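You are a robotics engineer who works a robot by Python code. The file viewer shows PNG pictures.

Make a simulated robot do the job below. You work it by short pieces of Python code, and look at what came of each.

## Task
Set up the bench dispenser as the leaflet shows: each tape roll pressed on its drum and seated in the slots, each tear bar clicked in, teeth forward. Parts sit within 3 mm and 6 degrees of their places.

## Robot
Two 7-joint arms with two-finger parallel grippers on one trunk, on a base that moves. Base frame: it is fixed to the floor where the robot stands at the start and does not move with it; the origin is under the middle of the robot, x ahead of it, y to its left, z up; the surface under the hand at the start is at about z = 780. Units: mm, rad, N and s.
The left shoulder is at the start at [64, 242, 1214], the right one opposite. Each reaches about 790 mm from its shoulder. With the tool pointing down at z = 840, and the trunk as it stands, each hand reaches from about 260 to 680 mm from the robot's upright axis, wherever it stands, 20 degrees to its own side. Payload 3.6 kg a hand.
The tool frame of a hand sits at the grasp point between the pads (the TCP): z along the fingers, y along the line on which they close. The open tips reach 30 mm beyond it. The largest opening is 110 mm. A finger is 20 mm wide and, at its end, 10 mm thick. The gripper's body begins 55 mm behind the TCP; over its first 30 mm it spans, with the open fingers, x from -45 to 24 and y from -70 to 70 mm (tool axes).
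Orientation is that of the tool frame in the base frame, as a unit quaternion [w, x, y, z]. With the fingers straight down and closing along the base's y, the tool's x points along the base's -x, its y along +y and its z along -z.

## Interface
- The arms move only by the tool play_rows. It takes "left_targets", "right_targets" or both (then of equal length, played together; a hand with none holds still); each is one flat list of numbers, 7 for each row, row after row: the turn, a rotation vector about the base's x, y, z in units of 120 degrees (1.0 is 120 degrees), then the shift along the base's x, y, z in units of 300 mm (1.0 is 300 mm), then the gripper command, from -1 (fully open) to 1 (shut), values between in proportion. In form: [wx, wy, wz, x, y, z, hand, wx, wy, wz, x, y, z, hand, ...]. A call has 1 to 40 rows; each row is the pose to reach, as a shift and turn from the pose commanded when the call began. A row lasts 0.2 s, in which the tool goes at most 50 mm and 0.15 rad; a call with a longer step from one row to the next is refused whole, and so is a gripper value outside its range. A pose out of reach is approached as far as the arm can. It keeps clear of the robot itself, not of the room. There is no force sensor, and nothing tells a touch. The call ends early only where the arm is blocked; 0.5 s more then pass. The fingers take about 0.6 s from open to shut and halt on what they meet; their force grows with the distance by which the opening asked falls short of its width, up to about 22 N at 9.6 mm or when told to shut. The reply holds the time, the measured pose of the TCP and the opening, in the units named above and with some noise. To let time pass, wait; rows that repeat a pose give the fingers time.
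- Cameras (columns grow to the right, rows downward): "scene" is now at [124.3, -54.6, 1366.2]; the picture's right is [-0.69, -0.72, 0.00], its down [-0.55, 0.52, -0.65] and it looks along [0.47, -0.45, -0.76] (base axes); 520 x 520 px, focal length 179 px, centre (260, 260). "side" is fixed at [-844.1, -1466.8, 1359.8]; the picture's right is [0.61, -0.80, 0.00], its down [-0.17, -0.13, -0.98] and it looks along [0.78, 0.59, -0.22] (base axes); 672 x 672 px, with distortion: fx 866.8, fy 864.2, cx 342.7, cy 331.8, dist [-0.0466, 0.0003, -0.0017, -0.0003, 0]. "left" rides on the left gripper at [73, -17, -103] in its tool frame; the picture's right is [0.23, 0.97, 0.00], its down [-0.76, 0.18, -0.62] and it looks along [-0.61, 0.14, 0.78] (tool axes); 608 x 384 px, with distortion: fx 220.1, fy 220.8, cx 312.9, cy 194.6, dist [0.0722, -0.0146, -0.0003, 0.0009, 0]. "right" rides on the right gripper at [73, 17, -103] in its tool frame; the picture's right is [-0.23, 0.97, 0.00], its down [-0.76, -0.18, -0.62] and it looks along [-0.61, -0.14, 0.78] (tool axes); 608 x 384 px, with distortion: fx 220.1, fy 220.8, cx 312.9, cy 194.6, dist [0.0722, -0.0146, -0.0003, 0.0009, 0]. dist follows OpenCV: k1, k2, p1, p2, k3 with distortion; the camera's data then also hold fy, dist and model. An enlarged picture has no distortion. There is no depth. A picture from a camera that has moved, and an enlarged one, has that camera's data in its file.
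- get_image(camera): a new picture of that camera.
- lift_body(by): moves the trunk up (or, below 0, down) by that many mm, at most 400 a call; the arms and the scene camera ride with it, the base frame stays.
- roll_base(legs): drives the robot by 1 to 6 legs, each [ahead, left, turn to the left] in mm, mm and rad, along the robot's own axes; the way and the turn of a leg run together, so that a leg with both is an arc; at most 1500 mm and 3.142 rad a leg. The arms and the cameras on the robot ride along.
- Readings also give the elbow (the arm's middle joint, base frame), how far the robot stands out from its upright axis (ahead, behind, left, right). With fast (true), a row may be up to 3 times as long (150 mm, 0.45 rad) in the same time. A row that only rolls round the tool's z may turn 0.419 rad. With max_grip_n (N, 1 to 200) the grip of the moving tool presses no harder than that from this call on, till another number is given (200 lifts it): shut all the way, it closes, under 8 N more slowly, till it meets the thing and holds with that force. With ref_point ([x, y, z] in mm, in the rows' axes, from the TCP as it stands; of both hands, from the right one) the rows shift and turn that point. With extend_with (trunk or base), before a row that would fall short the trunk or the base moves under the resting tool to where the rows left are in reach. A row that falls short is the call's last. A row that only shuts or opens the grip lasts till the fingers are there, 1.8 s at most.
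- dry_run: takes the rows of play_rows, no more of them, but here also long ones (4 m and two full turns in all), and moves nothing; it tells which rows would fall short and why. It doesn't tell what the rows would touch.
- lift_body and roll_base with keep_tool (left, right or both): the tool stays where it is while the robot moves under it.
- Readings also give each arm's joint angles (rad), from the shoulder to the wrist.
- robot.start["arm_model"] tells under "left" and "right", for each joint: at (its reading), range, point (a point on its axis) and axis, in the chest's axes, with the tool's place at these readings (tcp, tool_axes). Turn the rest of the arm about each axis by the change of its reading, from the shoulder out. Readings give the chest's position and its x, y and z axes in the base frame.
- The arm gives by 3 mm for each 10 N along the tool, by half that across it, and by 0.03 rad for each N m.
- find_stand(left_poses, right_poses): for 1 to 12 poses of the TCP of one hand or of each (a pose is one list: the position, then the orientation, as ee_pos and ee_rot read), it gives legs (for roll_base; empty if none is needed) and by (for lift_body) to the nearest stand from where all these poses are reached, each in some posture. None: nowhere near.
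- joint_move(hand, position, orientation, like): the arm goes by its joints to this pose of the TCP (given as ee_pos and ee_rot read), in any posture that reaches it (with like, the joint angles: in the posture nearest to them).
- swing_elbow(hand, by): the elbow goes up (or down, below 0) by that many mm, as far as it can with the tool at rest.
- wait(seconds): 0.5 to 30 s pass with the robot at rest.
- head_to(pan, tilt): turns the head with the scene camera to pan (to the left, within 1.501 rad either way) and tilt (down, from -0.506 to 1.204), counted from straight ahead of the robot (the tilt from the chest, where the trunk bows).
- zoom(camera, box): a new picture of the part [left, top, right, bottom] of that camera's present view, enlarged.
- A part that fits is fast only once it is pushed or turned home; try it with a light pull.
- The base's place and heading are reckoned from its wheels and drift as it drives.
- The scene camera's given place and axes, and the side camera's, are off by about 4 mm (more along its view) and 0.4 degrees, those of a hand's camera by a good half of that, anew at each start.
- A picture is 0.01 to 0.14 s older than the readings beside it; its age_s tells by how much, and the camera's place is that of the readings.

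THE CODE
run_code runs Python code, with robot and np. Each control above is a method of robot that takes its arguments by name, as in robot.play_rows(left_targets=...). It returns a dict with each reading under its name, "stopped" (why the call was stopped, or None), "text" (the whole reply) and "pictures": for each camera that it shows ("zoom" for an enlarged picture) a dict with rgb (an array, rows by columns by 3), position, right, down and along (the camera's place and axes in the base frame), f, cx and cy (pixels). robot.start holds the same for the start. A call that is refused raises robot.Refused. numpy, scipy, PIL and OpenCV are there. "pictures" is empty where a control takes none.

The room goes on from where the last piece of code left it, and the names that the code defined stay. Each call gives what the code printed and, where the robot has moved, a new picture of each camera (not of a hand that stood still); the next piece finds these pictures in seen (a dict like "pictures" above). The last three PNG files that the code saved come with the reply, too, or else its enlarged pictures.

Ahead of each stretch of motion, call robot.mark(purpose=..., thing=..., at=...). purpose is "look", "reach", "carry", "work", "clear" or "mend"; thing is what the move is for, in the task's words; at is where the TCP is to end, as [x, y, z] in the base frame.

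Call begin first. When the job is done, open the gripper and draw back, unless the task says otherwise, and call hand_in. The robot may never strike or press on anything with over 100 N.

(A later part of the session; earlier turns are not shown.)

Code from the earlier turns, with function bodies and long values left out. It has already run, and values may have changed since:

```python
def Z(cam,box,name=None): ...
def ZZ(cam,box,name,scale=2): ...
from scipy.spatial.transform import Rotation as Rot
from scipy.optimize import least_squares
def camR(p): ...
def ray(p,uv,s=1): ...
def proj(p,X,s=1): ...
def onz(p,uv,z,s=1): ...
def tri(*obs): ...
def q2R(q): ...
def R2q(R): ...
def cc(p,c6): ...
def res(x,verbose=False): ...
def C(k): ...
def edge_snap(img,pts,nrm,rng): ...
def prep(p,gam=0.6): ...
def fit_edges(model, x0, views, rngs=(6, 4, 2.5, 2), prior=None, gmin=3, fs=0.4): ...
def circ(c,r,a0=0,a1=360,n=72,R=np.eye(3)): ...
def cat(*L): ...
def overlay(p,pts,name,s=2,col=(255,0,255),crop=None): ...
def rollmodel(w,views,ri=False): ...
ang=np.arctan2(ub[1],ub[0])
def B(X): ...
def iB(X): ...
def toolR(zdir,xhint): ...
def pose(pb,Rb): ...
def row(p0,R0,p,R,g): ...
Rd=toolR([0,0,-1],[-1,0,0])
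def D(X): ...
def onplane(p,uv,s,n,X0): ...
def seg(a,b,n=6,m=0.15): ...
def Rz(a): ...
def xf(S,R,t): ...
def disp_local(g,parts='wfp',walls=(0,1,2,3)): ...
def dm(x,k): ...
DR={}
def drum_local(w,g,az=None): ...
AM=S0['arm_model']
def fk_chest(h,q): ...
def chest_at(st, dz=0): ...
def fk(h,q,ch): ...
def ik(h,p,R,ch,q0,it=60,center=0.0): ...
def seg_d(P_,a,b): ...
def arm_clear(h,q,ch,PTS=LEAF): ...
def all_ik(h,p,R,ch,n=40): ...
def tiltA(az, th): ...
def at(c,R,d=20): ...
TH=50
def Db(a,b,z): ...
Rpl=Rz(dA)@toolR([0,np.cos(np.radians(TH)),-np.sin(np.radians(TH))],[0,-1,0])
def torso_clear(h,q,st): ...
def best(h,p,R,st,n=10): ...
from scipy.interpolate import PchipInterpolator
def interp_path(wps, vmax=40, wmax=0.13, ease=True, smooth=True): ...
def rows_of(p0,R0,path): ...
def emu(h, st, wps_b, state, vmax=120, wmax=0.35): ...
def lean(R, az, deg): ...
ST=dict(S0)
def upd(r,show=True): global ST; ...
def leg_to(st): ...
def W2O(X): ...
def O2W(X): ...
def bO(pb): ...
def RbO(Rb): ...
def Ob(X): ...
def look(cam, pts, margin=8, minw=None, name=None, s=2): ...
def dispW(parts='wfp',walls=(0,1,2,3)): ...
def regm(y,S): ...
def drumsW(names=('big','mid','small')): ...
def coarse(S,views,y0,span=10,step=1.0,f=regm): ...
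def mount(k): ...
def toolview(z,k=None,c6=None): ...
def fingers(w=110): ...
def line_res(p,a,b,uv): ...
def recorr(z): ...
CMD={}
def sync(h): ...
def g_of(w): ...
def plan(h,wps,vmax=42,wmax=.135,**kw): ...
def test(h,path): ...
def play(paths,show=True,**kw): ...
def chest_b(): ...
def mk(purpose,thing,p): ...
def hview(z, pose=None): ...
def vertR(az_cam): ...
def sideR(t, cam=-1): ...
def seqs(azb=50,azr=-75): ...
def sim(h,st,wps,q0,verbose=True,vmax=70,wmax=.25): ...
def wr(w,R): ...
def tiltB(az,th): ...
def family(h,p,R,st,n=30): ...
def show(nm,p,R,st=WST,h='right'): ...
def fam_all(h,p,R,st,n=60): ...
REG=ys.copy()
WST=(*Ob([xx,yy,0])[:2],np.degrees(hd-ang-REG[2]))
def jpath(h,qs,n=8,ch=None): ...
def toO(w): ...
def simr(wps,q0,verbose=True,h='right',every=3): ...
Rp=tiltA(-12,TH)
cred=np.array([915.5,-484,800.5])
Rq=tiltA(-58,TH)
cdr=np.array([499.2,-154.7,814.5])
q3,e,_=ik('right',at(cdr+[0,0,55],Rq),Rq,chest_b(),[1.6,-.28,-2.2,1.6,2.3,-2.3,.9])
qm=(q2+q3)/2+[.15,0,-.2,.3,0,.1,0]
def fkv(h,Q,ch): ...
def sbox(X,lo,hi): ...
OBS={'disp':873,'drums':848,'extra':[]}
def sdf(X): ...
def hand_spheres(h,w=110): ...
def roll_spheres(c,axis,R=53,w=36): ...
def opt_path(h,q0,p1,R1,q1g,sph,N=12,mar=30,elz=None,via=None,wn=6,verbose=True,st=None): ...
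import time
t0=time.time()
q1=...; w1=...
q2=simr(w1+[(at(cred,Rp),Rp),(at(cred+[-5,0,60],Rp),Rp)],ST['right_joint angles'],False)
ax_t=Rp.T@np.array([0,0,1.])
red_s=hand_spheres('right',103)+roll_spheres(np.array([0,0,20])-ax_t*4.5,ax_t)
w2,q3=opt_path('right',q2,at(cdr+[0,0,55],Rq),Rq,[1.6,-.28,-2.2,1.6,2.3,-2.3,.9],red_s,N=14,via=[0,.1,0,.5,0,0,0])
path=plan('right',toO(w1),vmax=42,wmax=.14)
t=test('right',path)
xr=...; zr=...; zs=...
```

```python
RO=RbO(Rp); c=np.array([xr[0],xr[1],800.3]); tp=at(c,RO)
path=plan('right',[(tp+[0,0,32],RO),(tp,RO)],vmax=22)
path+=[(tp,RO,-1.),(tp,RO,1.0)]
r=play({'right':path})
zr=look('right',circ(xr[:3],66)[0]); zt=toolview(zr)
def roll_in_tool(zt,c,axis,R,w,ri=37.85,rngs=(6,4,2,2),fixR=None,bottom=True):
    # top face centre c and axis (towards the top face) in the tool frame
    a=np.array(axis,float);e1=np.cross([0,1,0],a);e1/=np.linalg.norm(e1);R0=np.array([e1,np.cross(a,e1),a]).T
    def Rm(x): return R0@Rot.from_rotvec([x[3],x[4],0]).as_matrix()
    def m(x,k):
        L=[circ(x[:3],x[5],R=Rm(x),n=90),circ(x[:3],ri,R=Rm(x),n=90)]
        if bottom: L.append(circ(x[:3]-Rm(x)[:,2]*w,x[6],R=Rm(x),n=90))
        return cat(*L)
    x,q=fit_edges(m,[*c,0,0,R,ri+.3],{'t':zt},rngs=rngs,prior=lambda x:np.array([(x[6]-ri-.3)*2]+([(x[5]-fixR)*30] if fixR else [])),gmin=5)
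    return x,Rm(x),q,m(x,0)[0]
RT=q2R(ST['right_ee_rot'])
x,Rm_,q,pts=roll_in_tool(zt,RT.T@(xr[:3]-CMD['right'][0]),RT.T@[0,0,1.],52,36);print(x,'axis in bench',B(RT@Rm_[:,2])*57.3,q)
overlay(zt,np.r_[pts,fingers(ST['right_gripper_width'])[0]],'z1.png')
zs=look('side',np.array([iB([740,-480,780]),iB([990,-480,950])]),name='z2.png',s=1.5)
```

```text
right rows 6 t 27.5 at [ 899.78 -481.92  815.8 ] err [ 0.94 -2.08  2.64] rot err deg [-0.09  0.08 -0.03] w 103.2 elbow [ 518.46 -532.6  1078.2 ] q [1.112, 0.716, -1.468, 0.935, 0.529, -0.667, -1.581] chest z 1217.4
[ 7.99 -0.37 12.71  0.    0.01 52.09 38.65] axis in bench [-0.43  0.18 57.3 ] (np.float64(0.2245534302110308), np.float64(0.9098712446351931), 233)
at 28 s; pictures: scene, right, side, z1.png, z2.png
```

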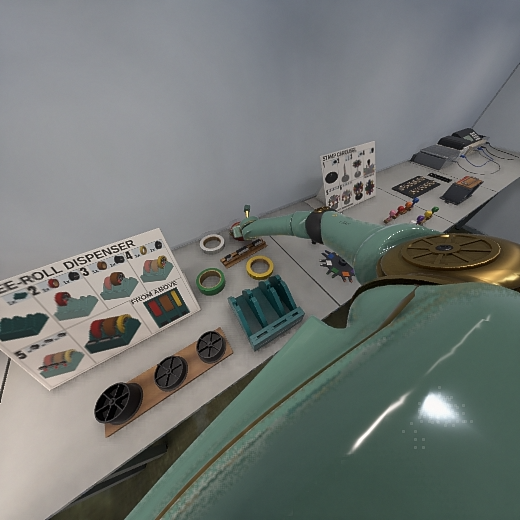

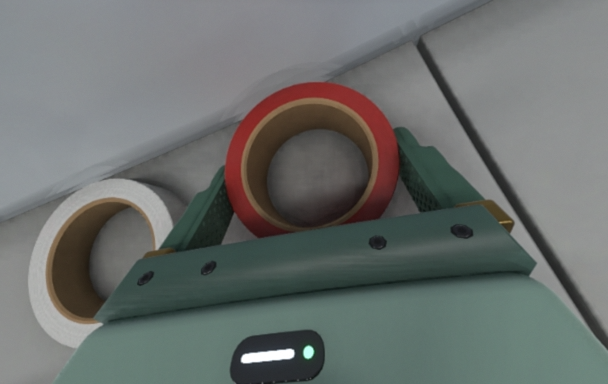

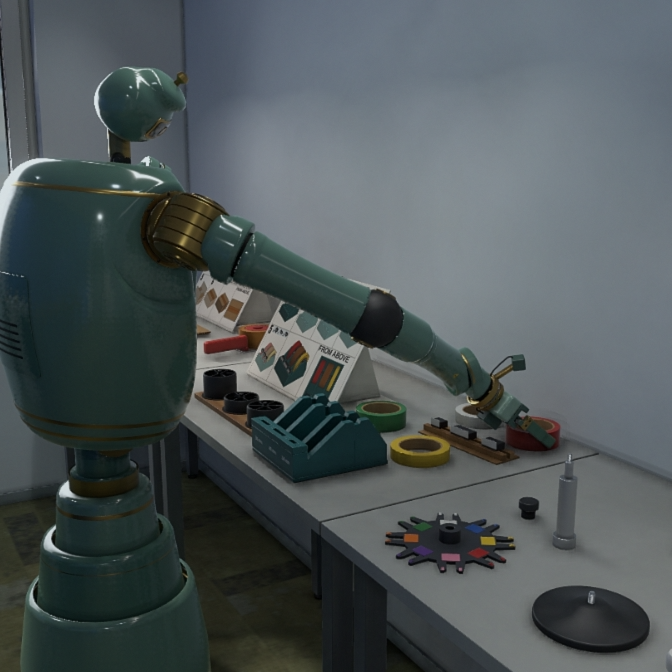

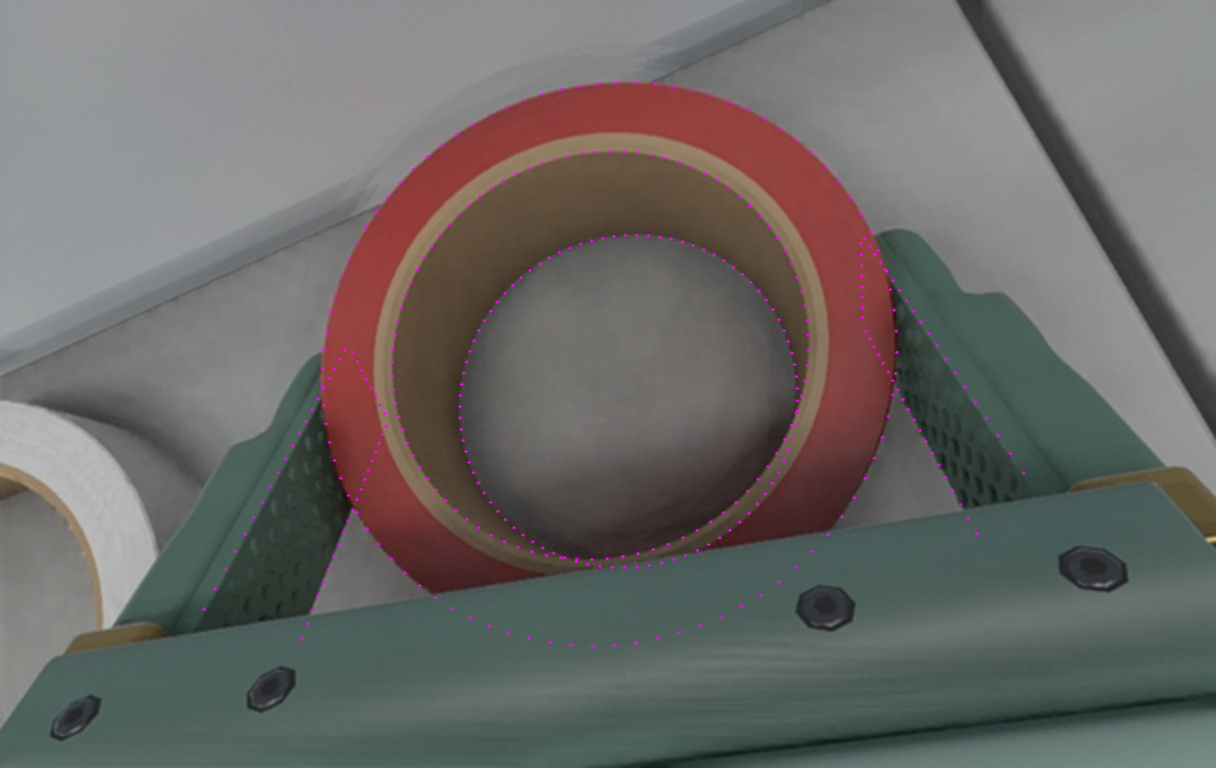

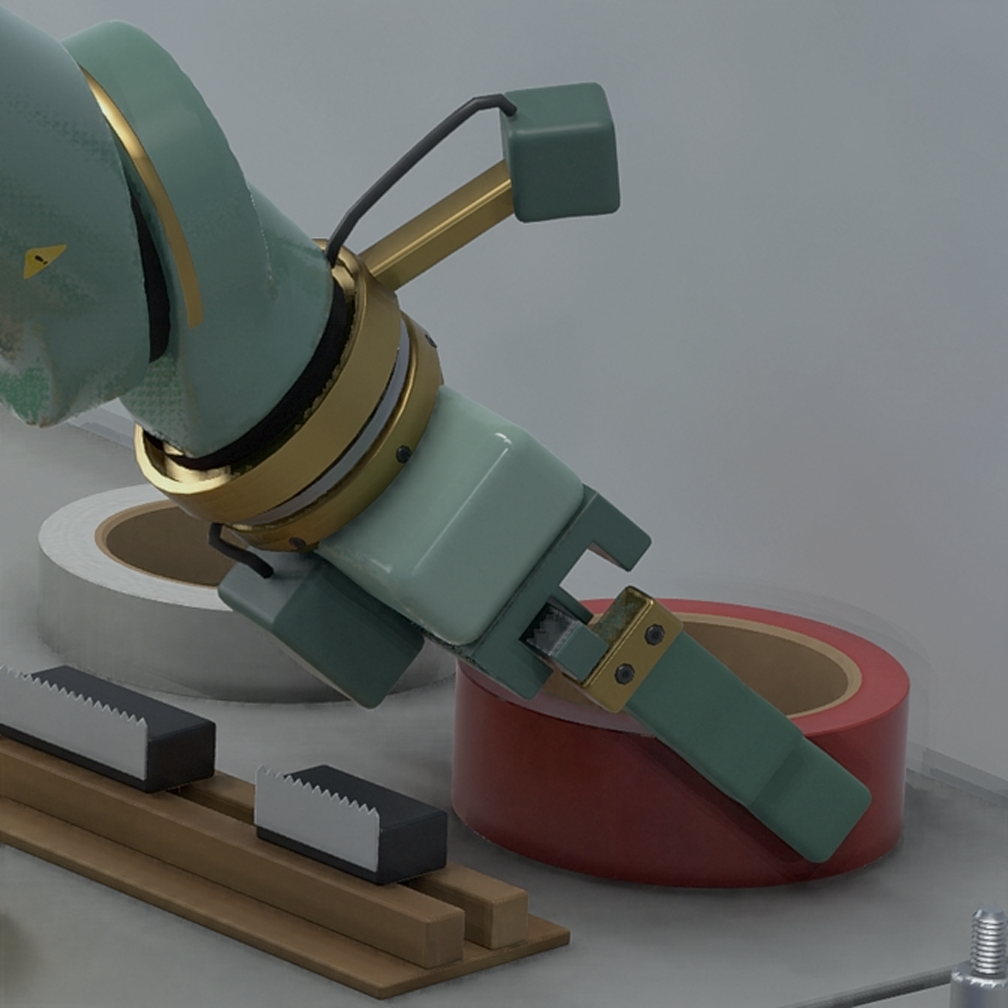

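```python
HR=dict(c=x[:3].copy(),a=CMD['right'][1].T@np.array([0,0,1.]),R=52.0,w=36)
Rq=tiltA(-58,TH); top=np.array([499.2,-154.7,846+36.]); pq=top-Rq@HR['c']
p_up=Ob(CMD['right'][0])+[-6,2,55]
q2=simr([(p_up,Rp)],ST['right_joint angles'],False)
w2,q3=opt_path('right',q2,pq,Rq,[1.6,-.28,-2.2,1.6,2.3,-2.3,.9],red_s,N=14,via=[0,.1,0,.5,0,0,0],elz=1160,verbose=True)
path=plan('right',toO([(p_up,Rp)]+w2),vmax=40,wmax=.13);t=test('right',path);print(t)
print(robot.dry_run(right_targets=rows_of(*CMD['right'],plan('right',toO([(p_up,Rp)]+w2+[(pq-[0,0,60],Rq),(pq+[0,0,30],Rq)]),vmax=60,wmax=.2)))['text'])
```

```text
[ 852. -434.  887.] [ 0.7 -0.1 -0.7] [ 1.13  0.89 -1.34  1.44  0.79 -1.08 -1.17] el [ 498. -580. 1105.] d 20 to 179
[ 808. -392.  906.] [ 0.6 -0.1 -0.8] [ 1.1   0.91 -1.26  1.66  0.95 -1.32 -0.76] el [ 493. -586. 1105.] d 30 to 179
[ 765. -350.  924.] [ 0.6 -0.  -0.8] [ 1.1   0.9  -1.22  1.83  1.09 -1.54 -0.38] el [ 496. -582. 1103.] d 42 to 179
[ 724. -310.  940.] [ 0.5 -0.  -0.9] [ 1.12  0.85 -1.22  1.96  1.24 -1.75 -0.03] el [ 505. -569. 1101.] d 55 to 176
[ 685. -273.  952.] [ 0.5 -0.  -0.9] [ 1.17  0.77 -1.26  2.04  1.38 -1.96  0.26] el [ 520. -546. 1101.] d 42 to 173
[ 651. -239.  960.] [ 0.4 -0.1 -0.9] [ 1.24  0.66 -1.34  2.09  1.54 -2.14  0.5 ] el [ 539. -516. 1106.] d 33 to 168
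[ 620. -211.  963.] [ 0.4 -0.1 -0.9] [ 1.33  0.55 -1.45  2.1   1.7  -2.28  0.68] el [ 557. -479. 1119.] d 30 to 163
[ 592. -189.  959.] [ 0.4 -0.2 -0.9] [ 1.43  0.42 -1.59  2.07  1.87 -2.38  0.82] el [ 572. -438. 1137.] d 37 to 144
[ 568. -174.  952.] [ 0.4 -0.3 -0.9] [ 1.52  0.27 -1.72  2.01  2.02 -2.44  0.91] el [ 579. -393. 1156.] d 42 to 126
[ 547. -164.  942.] [ 0.4 -0.4 -0.8] [ 1.58  0.13 -1.84  1.94  2.16 -2.45  0.97] el [ 578. -349. 1171.] d 43 to 112
[ 529. -157.  930.] [ 0.4 -0.5 -0.8] [ 1.6   0.   -1.94  1.85  2.26 -2.45  1.  ] el [ 571. -311. 1177.] d 42 to 103
[ 515. -151.  915.] [ 0.4 -0.6 -0.7] [ 1.6  -0.1  -2.02  1.77  2.33 -2.45  1.02] el [ 560. -280. 1175.] d 33 to 92
[ 502. -147.  900.] [ 0.4 -0.6 -0.7] [ 1.58 -0.19 -2.09  1.7   2.36 -2.46  1.03] el [ 548. -257. 1167.] d 21 to 80
[ 491. -142.  884.] [ 0.4 -0.6 -0.6] [ 1.55 -0.27 -2.16  1.64  2.38 -2.47  1.02] el [ 534. -235. 1156.] d 9 to 68
(22, 'every row is in reach')
every row is in reach
at 28 s; pictures: scene, side
```

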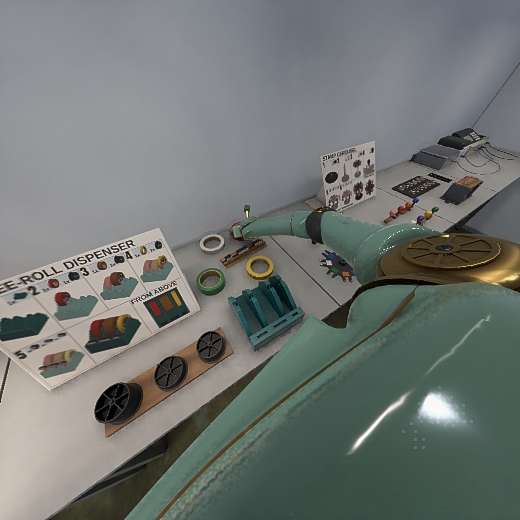

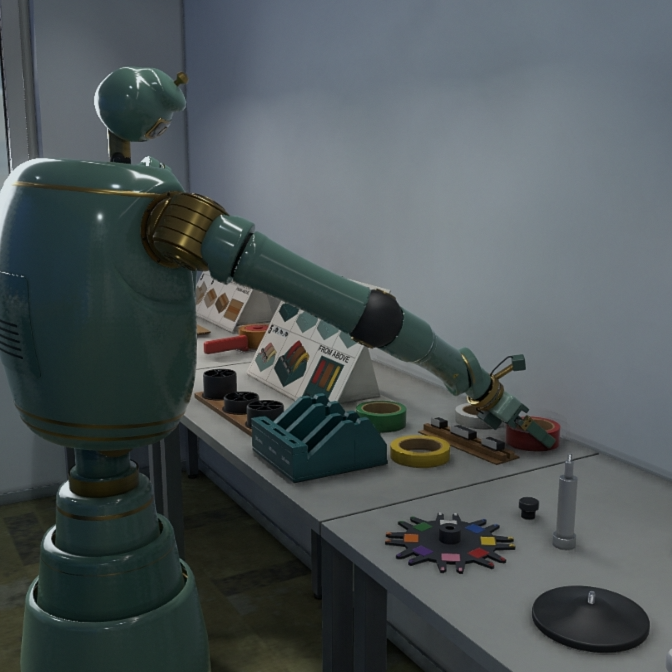

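```python
mk('carry','red tape roll',bO(pq-[0,0,54])); r=play({'right':path})
def drum_top(c,R=np.eye(3),sp=None):
    L=[circ(c,36,R=R,n=90),circ(c,33.85,R=R,n=90),circ(c,7.6,R=R,n=30)]
    return cat(*L)
def spokes(c,a0,R=np.eye(3),t=.85):
    L=[]
    for i in range(6):
        Q=R@Rz(a0+i*np.pi/3)
        for s in(-t,t): L.append(xf(seg([9,s,0],[32,s,0],8,.02),Q,c))
    return cat(*L)
RT=q2R(ST['right_ee_rot']);pT=CMD['right'][0]
zr=look('right',circ(pT+RT@HR['c'],60)[0]); zt=toolview(zr); hr=hview(zr)
x,Rm_,q,pts=roll_in_tool(zt,HR['c'],HR['a'],52,36);print(x,'axis in bench',B(RT@Rm_[:,2])*57.3,q)
cd=W2O([*DR['mid'][:2],830.]);a_sp=ang+REG[2]+np.radians(90.6)
overlay(hr,np.r_[pts@RT.T+pT,drum_top(cd)[0],spokes(cd,a_sp)[0]],'z1.png')
zs=look('side',circ(iB([499,-155,850]),100)[0],margin=25,name='z2.png',s=1.5)
```

```text
right rows 22 t 32.4 at [ 491.13 -140.78  885.6 ] err [0.13 1.49 1.55] rot err deg [-0.27  0.13 -0.09] w 103.2 elbow [ 536.86 -232.91 1158.2 ] q [1.559, -0.274, -2.159, 1.637, 2.386, -2.456, 1.007] chest z 1217.9
[ 7.76 -0.34 12.75 -0.    0.01 52.08 38.72] axis in bench [-0.34  0.8  57.29] (np.float64(0.2869996030226544), np.float64(0.8739130434782608), 230)
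at 32 s; pictures: scene, right, side, z1.png, z2.png
```

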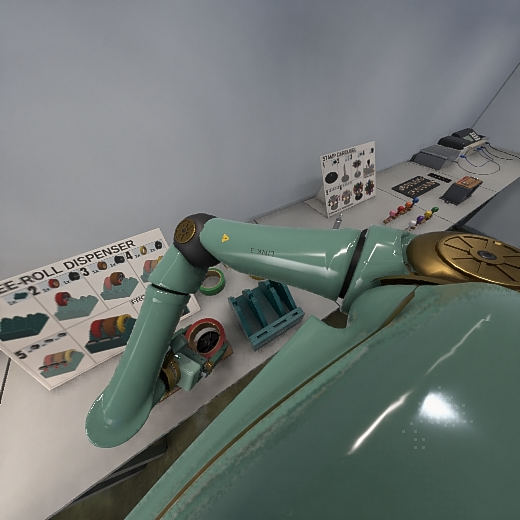

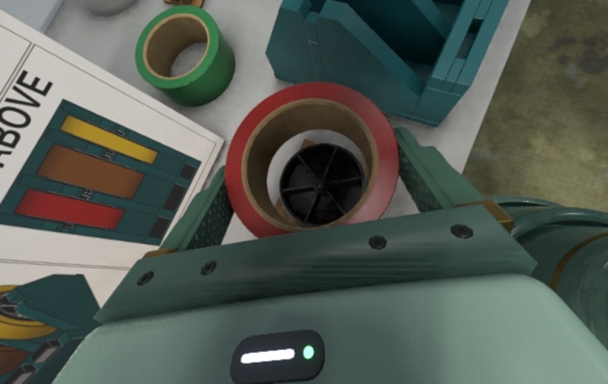

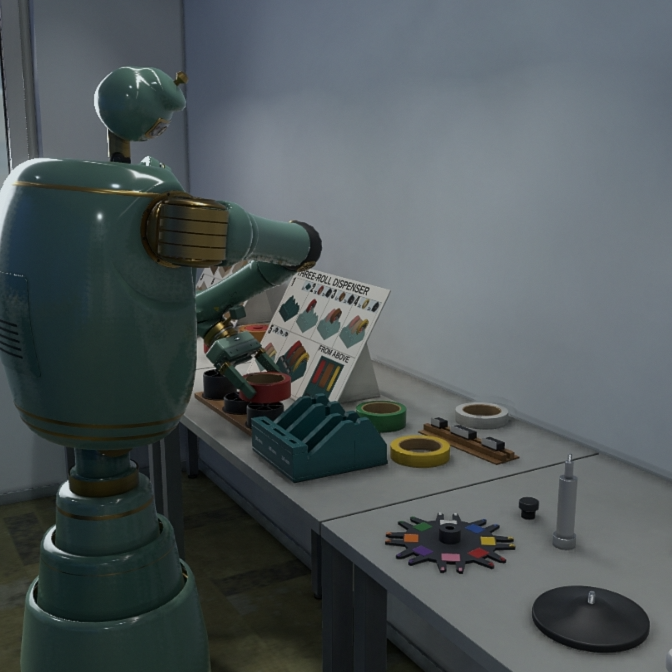

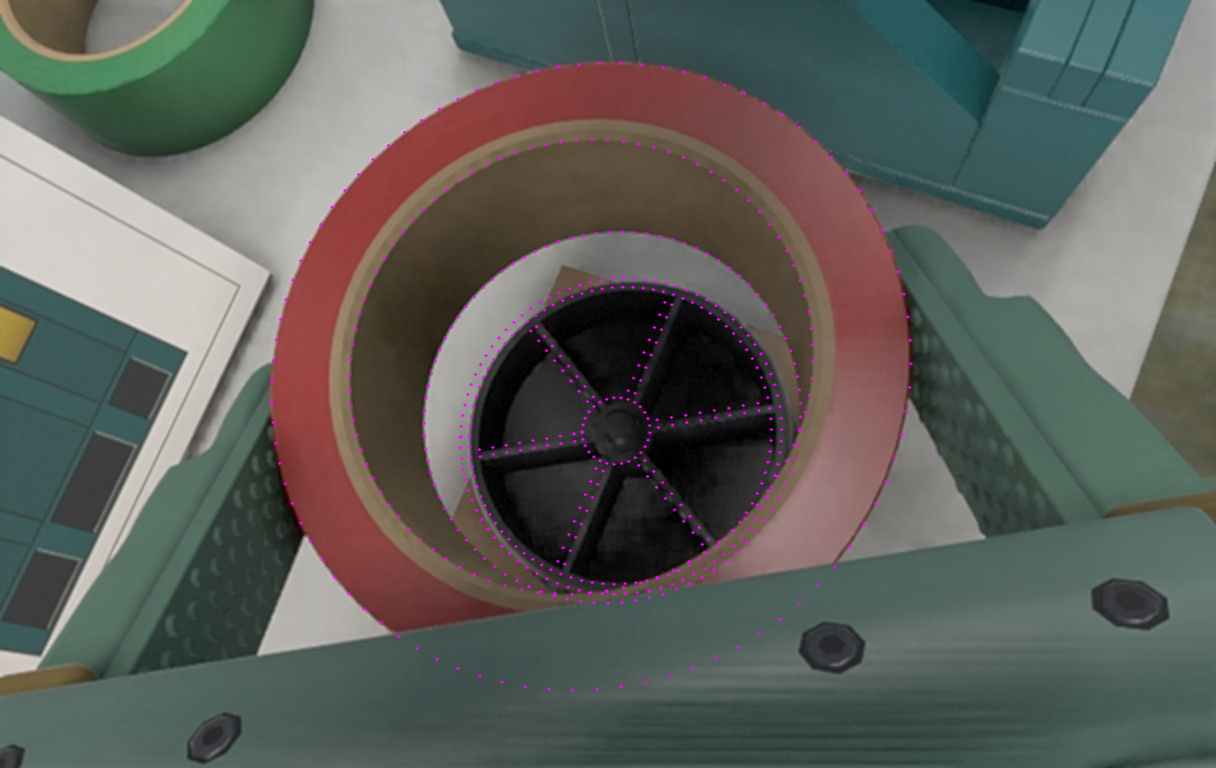

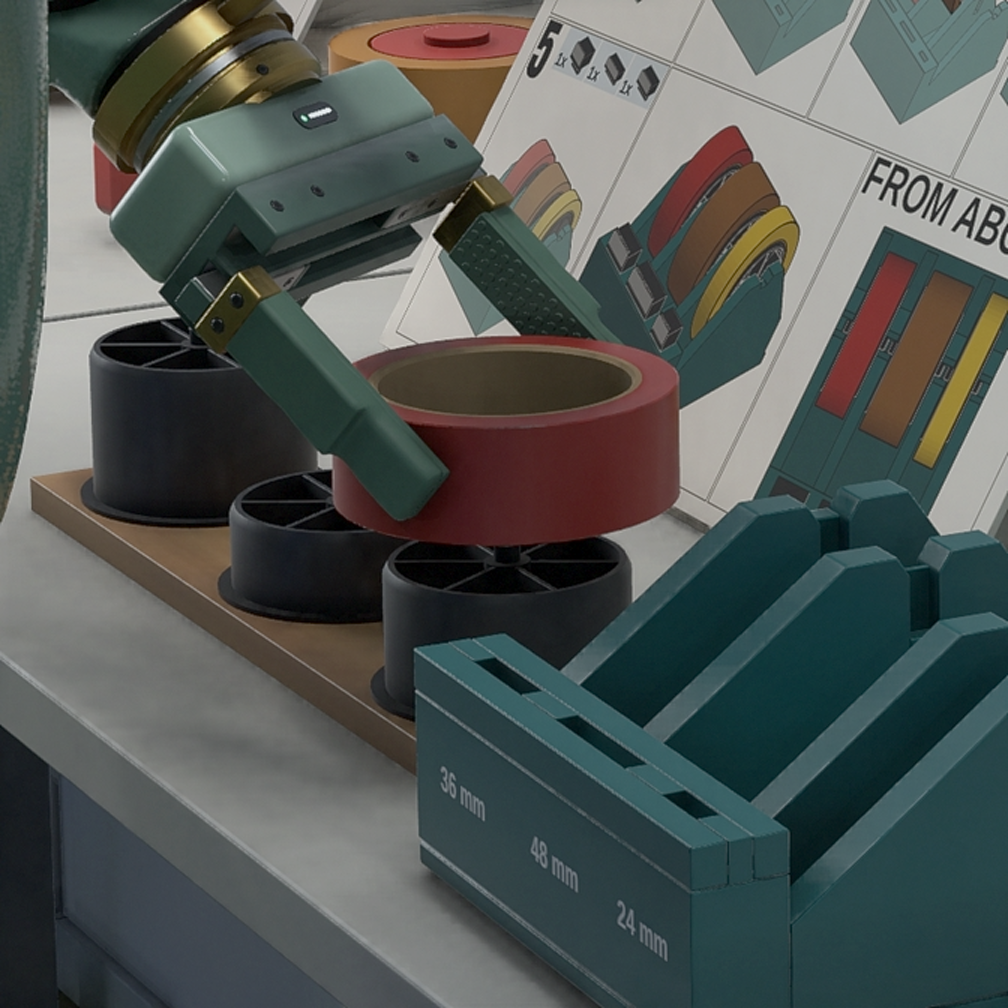

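```python
def fit_drum(v,cd,a_sp,zsig=1.0,rngs=(4,3,2,1.5),vis=None):
    def m(x,k):
        Sx=cat(circ(x[:3],33.85,n=90),spokes(x[:3],x[3]),circ(x[:3],7.6,n=30)); return Sx
    Sx=m([*cd,a_sp],0); y0=coarse(cat(Sx,circ(cd,36.2,n=90)),{'v':v},[0,0,0,0],3,.5)
    c=cd+[y0[0],y0[1],0]
    x,q=fit_edges(m,[*c,a_sp],{'v':v},rngs=rngs,prior=lambda x:np.array([(x[2]-cd[2])/zsig]),gmin=2)
    return x,q,np.r_[m(x,0)[0],circ(x[:3],36)[0]]
def fit_roll_w(v,top,R,w,ri=37.85,zsig=.3,rngs=(5,3,2,2)):
    V={'v':v};m=lambda x,k:cat(circ(x[:3],R,n=90),circ(x[:3],ri,n=90))
    x,q=fit_edges(m,top,V,rngs=rngs,prior=lambda x:np.array([(x[2]-top[2])/zsig]),gmin=4);return x,q,m(x,0)[0]
zr2=look('right',circ(cd,42)[0]);hr2=hview(zr2)
xd,q,pd_=fit_drum(hr2,cd+RbO(np.eye(3))@[-1.5,0,0],a_sp,rngs=(3,2,1.5));rt=pT+RT@x[:3]
print('hand: drum',Ob(xd[:3]),q,'roll top',Ob(rt),'bottom',Ob(rt-36*RT@Rm_[:,2]))
overlay(hr2,pd_,'z1.png')
zs=look('scene',circ(cd+[0,0,30],60)[0])
xd2,q,pd2=fit_drum(zs,cd,a_sp,zsig=.05,rngs=(2,1.5));xr2,q2_,pr2=fit_roll_w(zs,rt+[0,0,1.5],52,36,zsig=.05);print('scene: drum',Ob(xd2[:3]),q,'roll',Ob(xr2),q2_)
overlay(zs,np.r_[pd2,pr2],'z2.png');
```

```text
hand: drum [ 498.15 -155.46  827.22] (np.float64(0.19306410166397087), np.float64(0.9025974025974026), 154) roll top [ 499.08 -154.64  881.84] bottom [ 499.3  -155.14  845.84]
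scene: drum [ 498.93 -154.33  830.  ] (np.float64(0.25289312292465804), np.float64(0.9562043795620438), 137) roll [ 500.55 -153.68  883.35] (np.float64(0.38134242776095606), np.float64(0.7655172413793103), 145)
at 32 s; pictures: z1.png, z2.png
```

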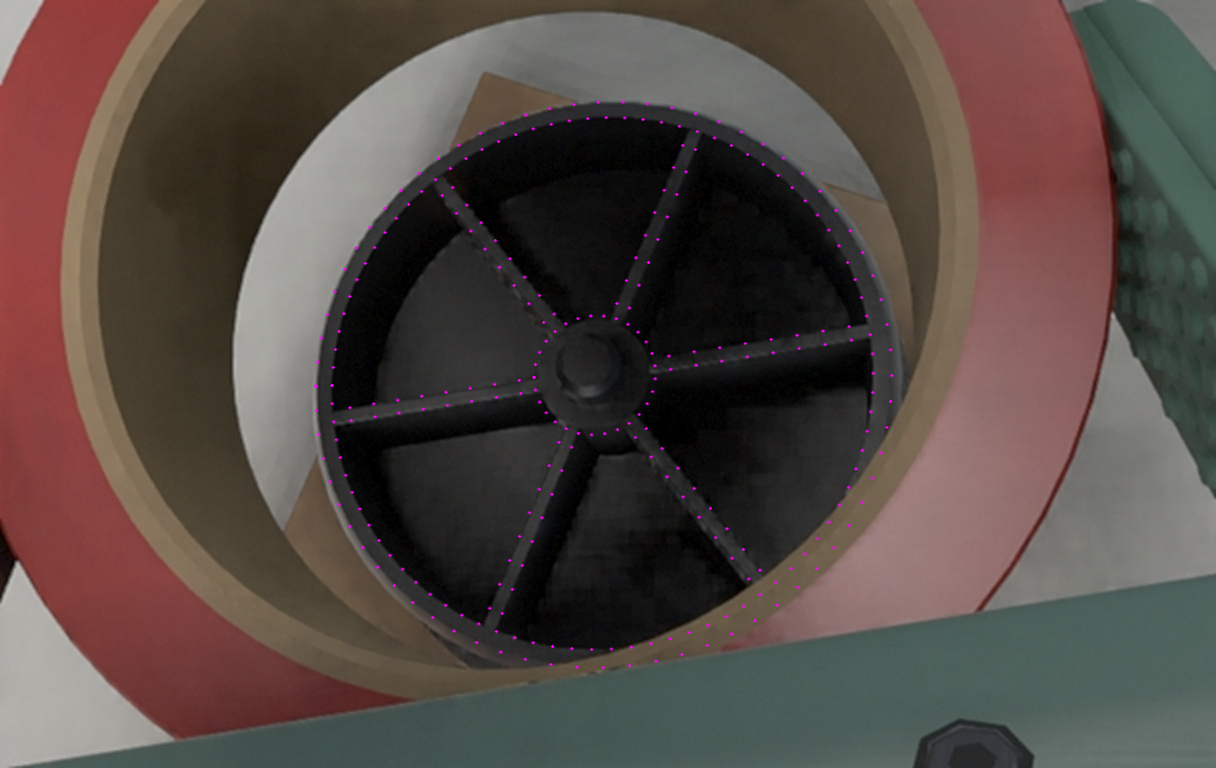

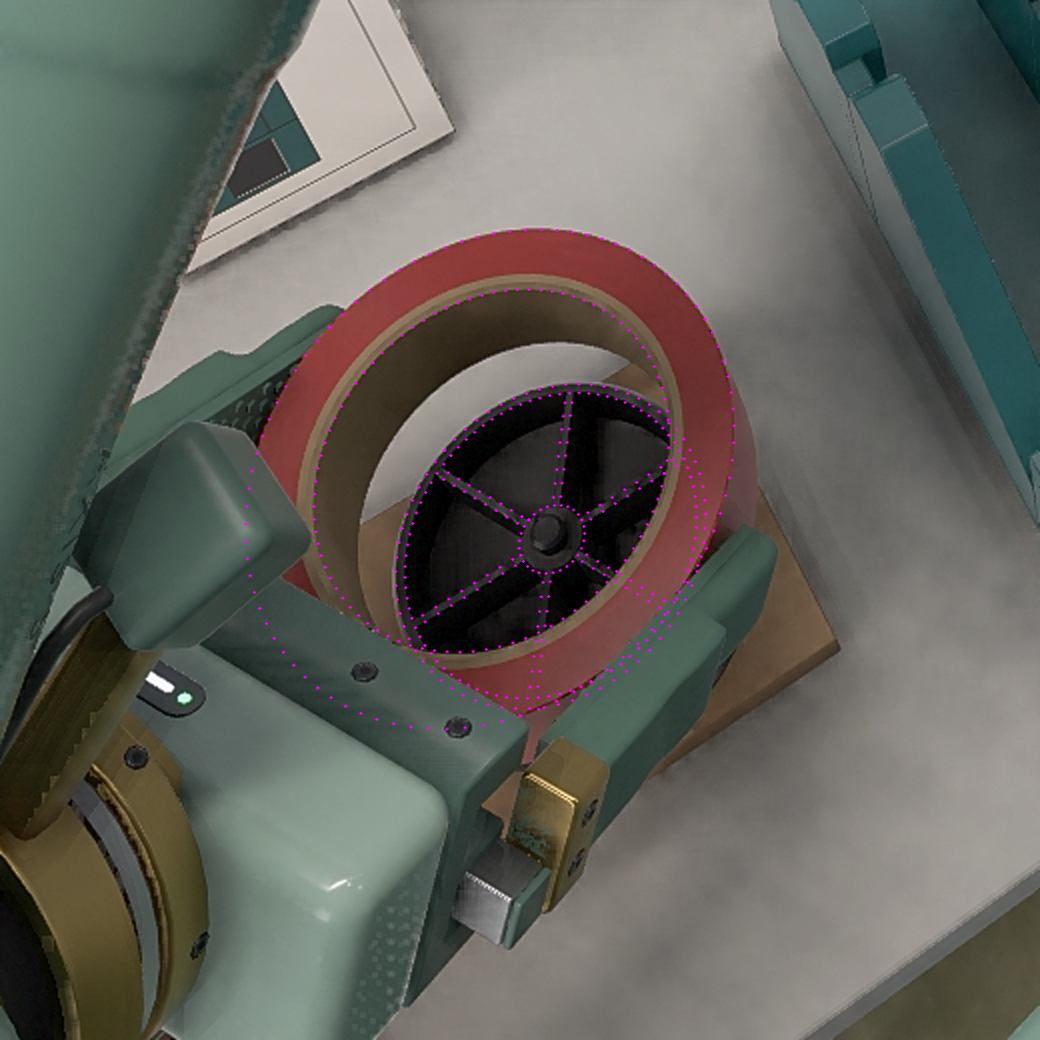

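```python
Bo=RbO(np.eye(3)); p0,R0=CMD['right']; p1=p0+Bo@[-1.2,-.6,0]
path=plan('right',[(p1-[0,0,13],R0),(p1-[0,0,58.5],R0)],vmax=8)
mk('work','red tape roll on its drum',path[-1][0]); r=play({'right':path})
def check_on_drum(h,H,cd,a_sp,name='z1.png'):
    RT=q2R(ST[h+'_ee_rot']);pT=CMD[h][0]
    z=look(h,circ(pT+RT@H['c'],H['R']+4)[0]);x,Rm_,q,pts=roll_in_tool(toolview(z),H['c'],H['a'],H['R'],H['w'],bottom=False);rt=pT+RT@x[:3]
    hv=hview(z);xd,qd,pd_=fit_drum(hv,rt+[0,0,2],a_sp,zsig=3,rngs=(4,3,2,1.5))
    print('roll in tool',x,'axis',B(RT@Rm_[:,2])*57.3,q,'\nroll top',Ob(rt),'drum top',Ob(xd[:3]),qd,'drum top - roll top',xd[2]-rt[2])
    overlay(hv,np.r_[pd_,pts@RT.T+pT],name);return x,Rm_,xd
x,Rm_,xd=check_on_drum('right',HR,cd,a_sp)
zs=look('side',circ(iB([499,-155,820]),70)[0],margin=5,name='z2.png',s=1.5)
```

```text
right rows 9 t 34.4 at [ 490.62 -141.88  827.8 ] err [0.82 1.   2.25] rot err deg [-0.03  0.05 -0.1 ] w 103.2 elbow [ 519.85 -241.44 1105.  ] q [1.37, -0.264, -2.192, 1.492, 2.215, -2.463, 0.96] chest z 1217.7
roll in tool [ 8.06 -0.38 12.48  0.    0.   52.   38.15] axis [ 0.13  0.26 57.3 ] (np.float64(0.19666442632621417), np.float64(0.8918918918918919), 148) 
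roll top [ 497.92 -155.19  823.7 ] drum top [ 497.9  -155.29  826.32] (np.float64(0.23872997181644606), np.float64(0.9523809523809523), 168) drum top - roll top 2.6225306966844073
at 34 s; pictures: scene, right, side, z1.png, z2.png
```

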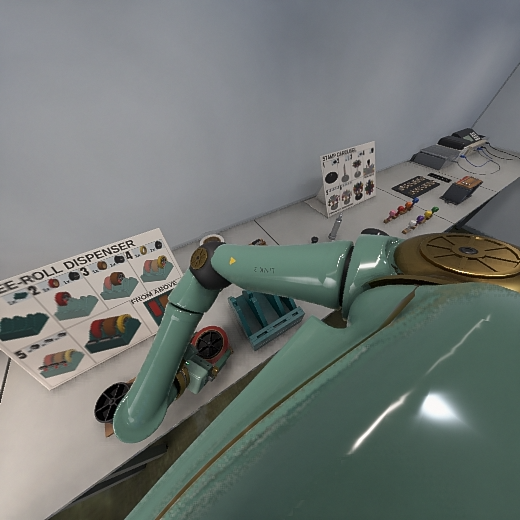

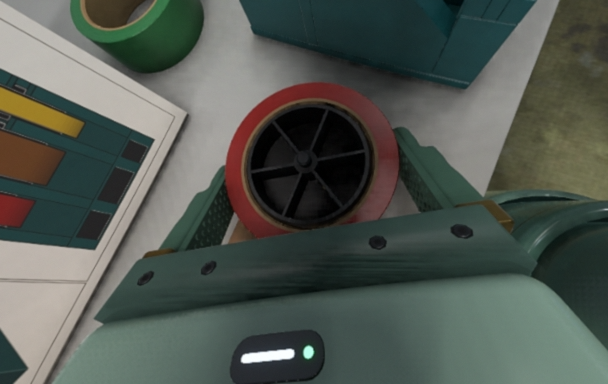

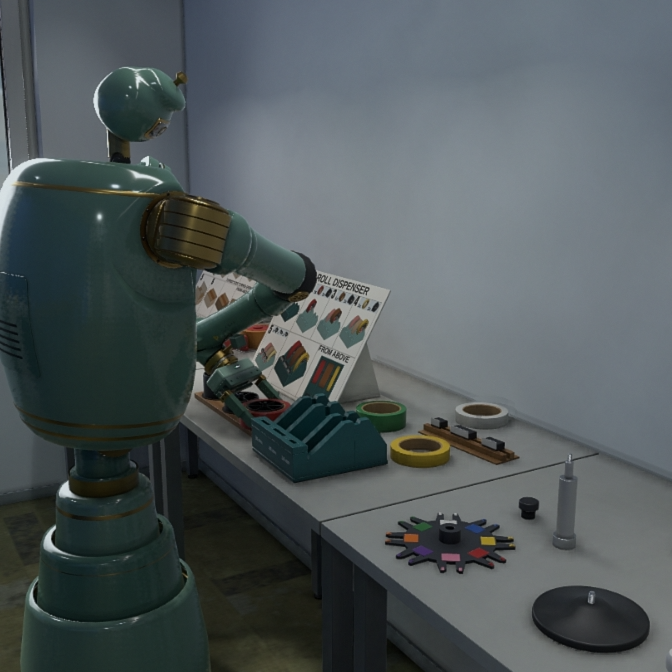

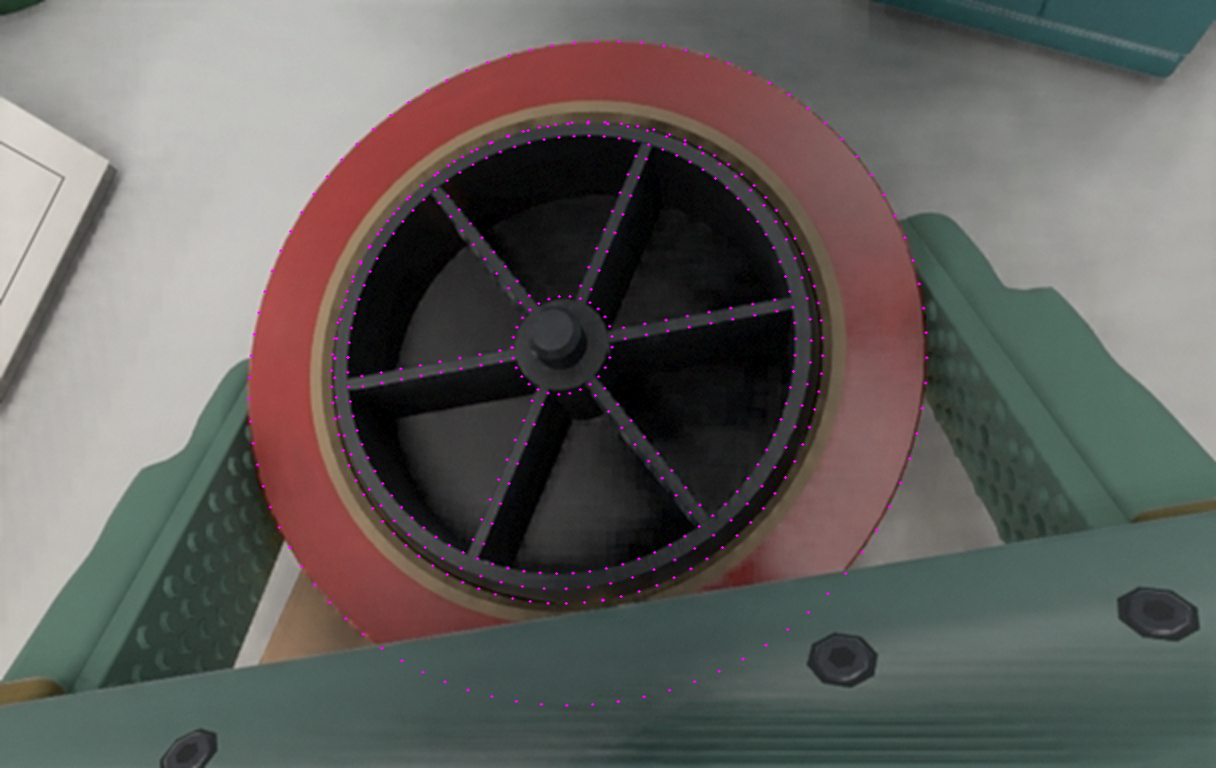

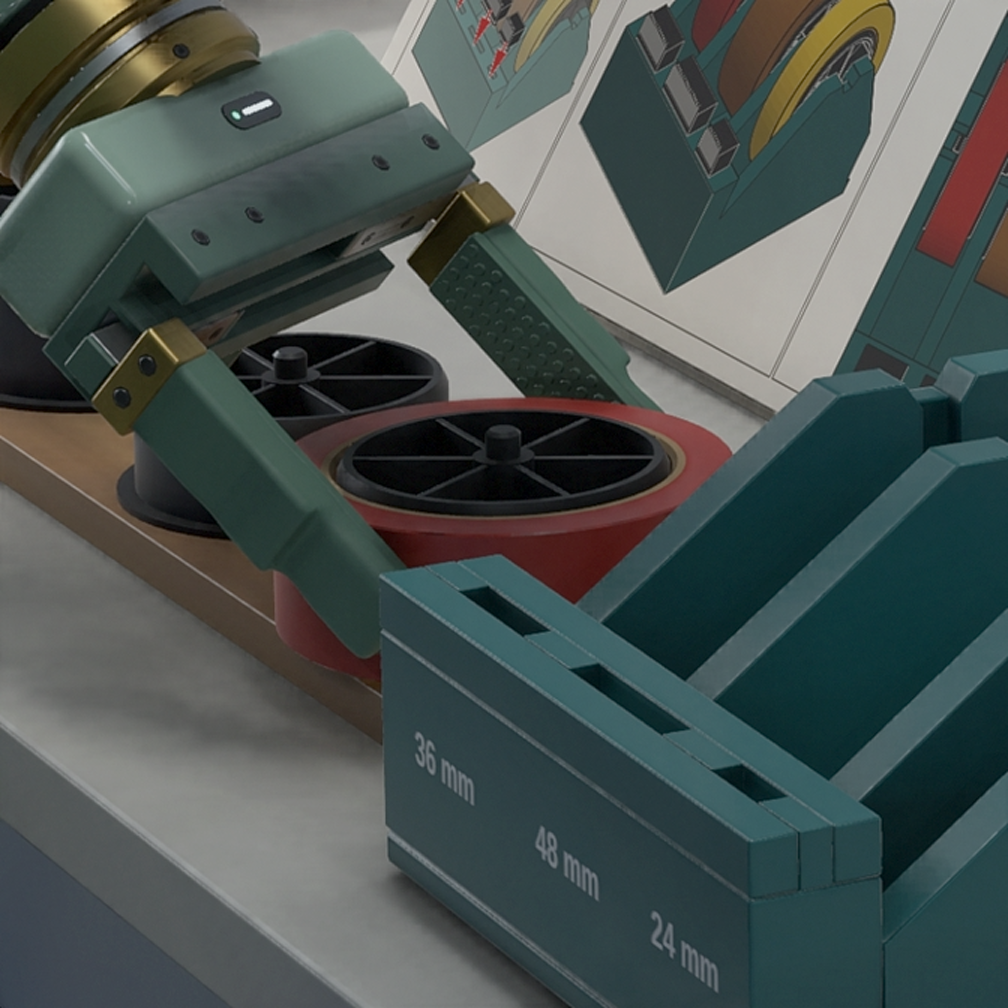

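```python
p0,R0=CMD['right']; p_seat=p0+[0,0,.9]
path=plan('right',[(p0-[0,0,5],R0)],vmax=2.6)
r=play({'right':path})
x,Rm_,xd=check_on_drum('right',HR,cd,a_sp)
zs=look('side',circ(iB([499,-155,820]),70)[0],margin=5,name='z2.png',s=1.5)
```

```text
right rows 2 t 35.1 at [ 490.37 -141.55  827.6 ] err [0.57 1.33 7.05] rot err deg [-0.66 -0.07 -0.28] w 103.6 elbow [ 514.35 -238.8  1104.8 ] q [1.365, -0.272, -2.201, 1.475, 2.222, -2.464, 0.955] chest z 1216.5
roll in tool [ 9.17 -0.28 11.83 -0.   -0.01 51.99 38.15] axis [ 0.2   0.06 57.3 ] (np.float64(0.19454657676557635), np.float64(0.9328859060402684), 149) 
roll top [ 497.91 -155.46  820.13] drum top [ 497.9  -155.51  822.67] (np.float64(0.20089067013076295), np.float64(0.9523809523809523), 168) drum top - roll top 2.543686229357263
at 35 s; pictures: scene, side, z1.png, z2.png
```

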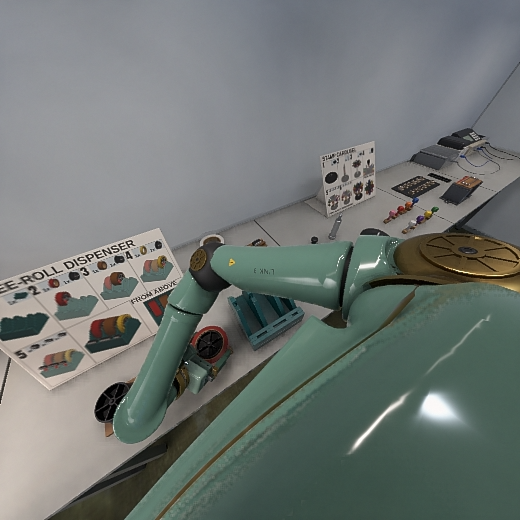

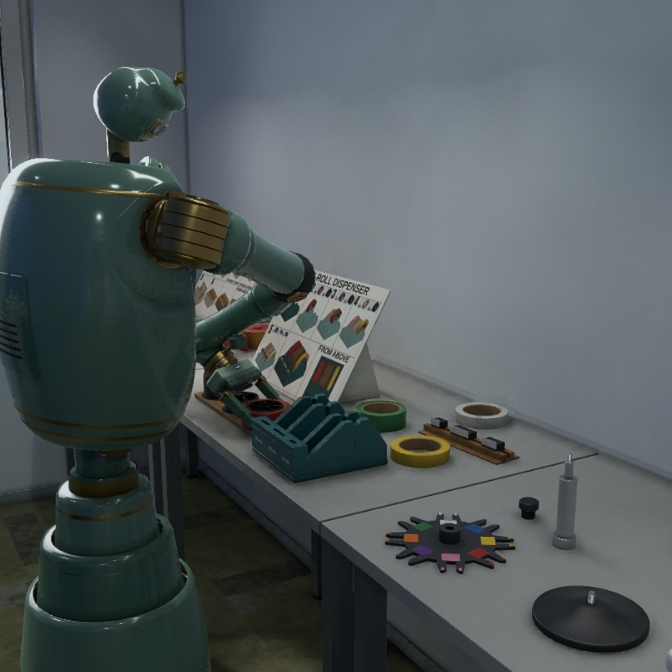

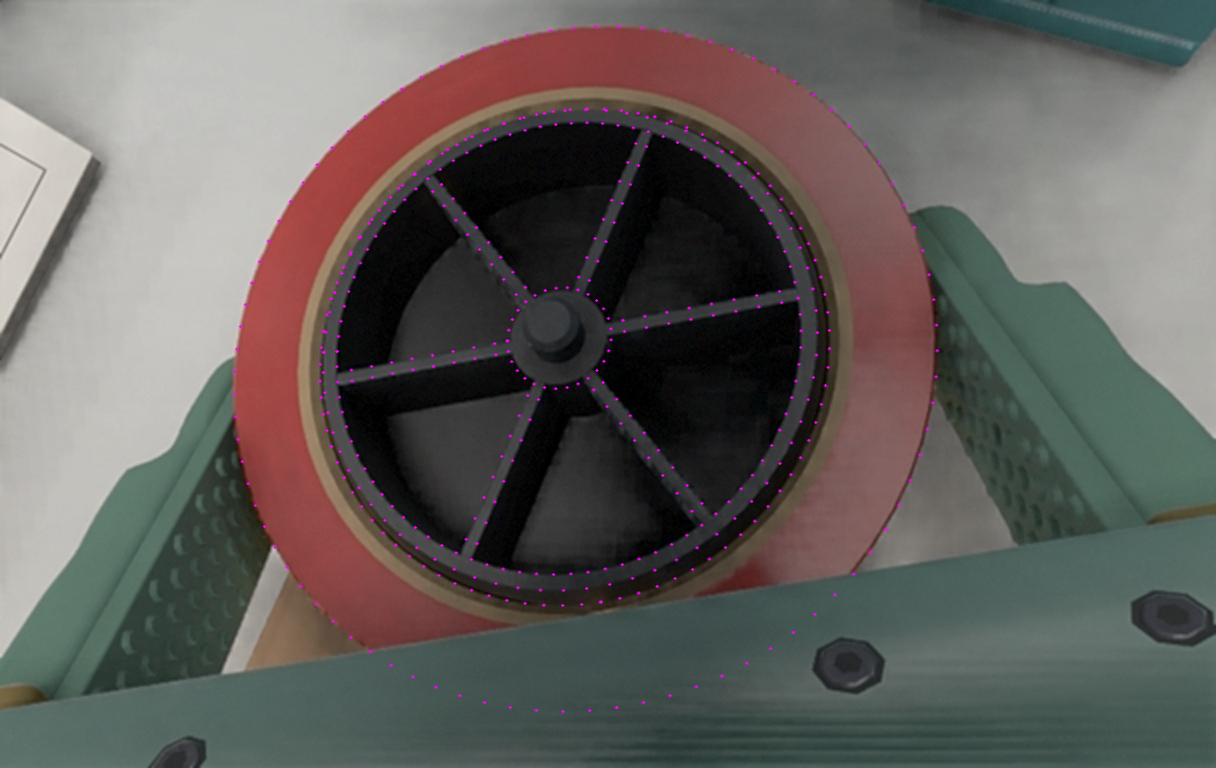

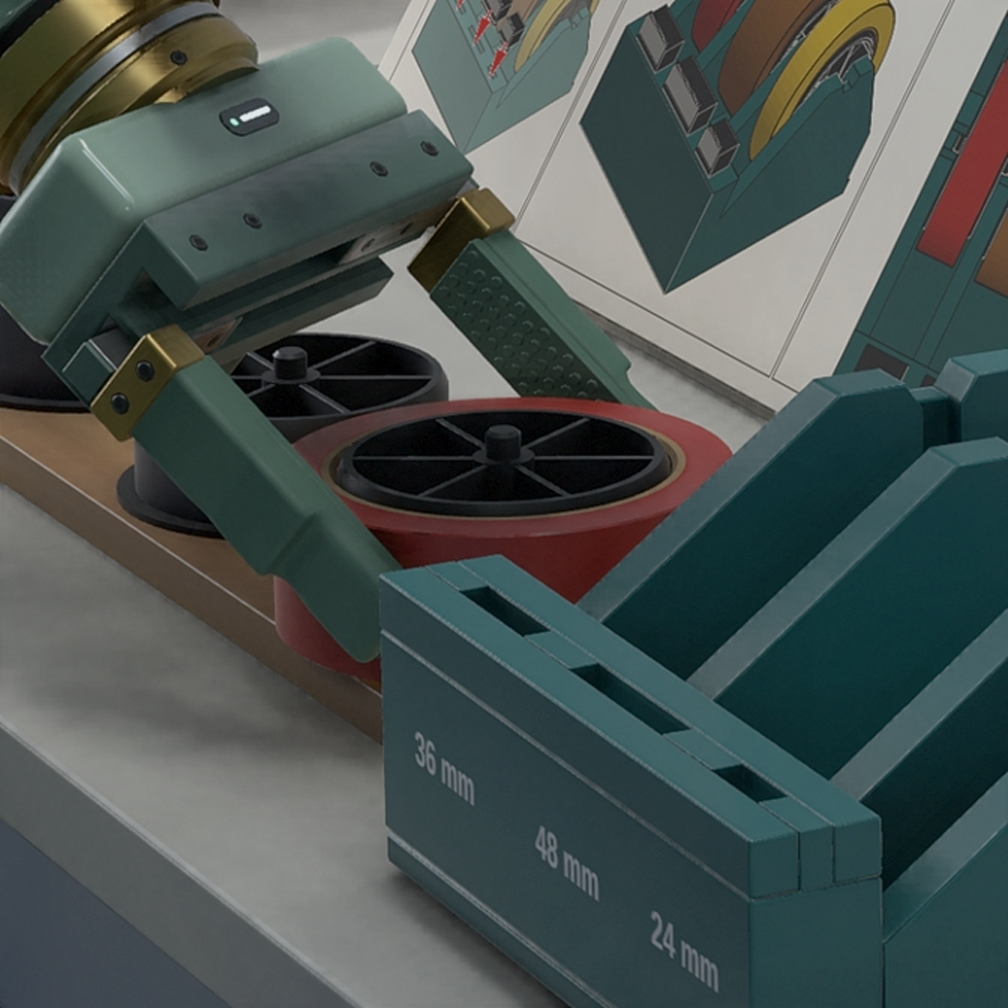

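```python
HR['c']=x[:3].copy()
p0,R0=CMD['right']
path=plan('right',[(p0+[0,0,18],R0),(p0+[0,0,45],R0)],vmax=12)
mk('carry','red tape roll with its drum',bO(at(Db(125,-39,852.5),Rpl))); r=play({'right':path})
x,Rm_,xd=check_on_drum('right',HR,cd,a_sp)
zs=look('side',circ(iB([499,-155,840]),70)[0],margin=5,name='z2.png',s=1.5)
```

```text
right rows 5 t 37.1 at [ 488.97 -143.35  866.9 ] err [-0.84 -0.47  1.35] rot err deg [-0.17  0.31 -0.24] w 103.3 elbow [ 529.45 -236.43 1141.6 ] q [1.496, -0.267, -2.173, 1.606, 2.335, -2.461, 1.007] chest z 1217.7
roll in tool [ 9.32 -0.36 11.71 -0.   -0.01 52.   38.15] axis [ 0.57 -0.27 57.3 ] (np.float64(0.19485494827913138), np.float64(0.8904109589041096), 146) 
roll top [ 497.98 -155.41  865.15] drum top [ 497.96 -155.49  867.56] (np.float64(0.25645384389400916), np.float64(0.9597701149425287), 174) drum top - roll top 2.402455538471031
at 37 s; pictures: scene, right, side, z1.png, z2.png
```

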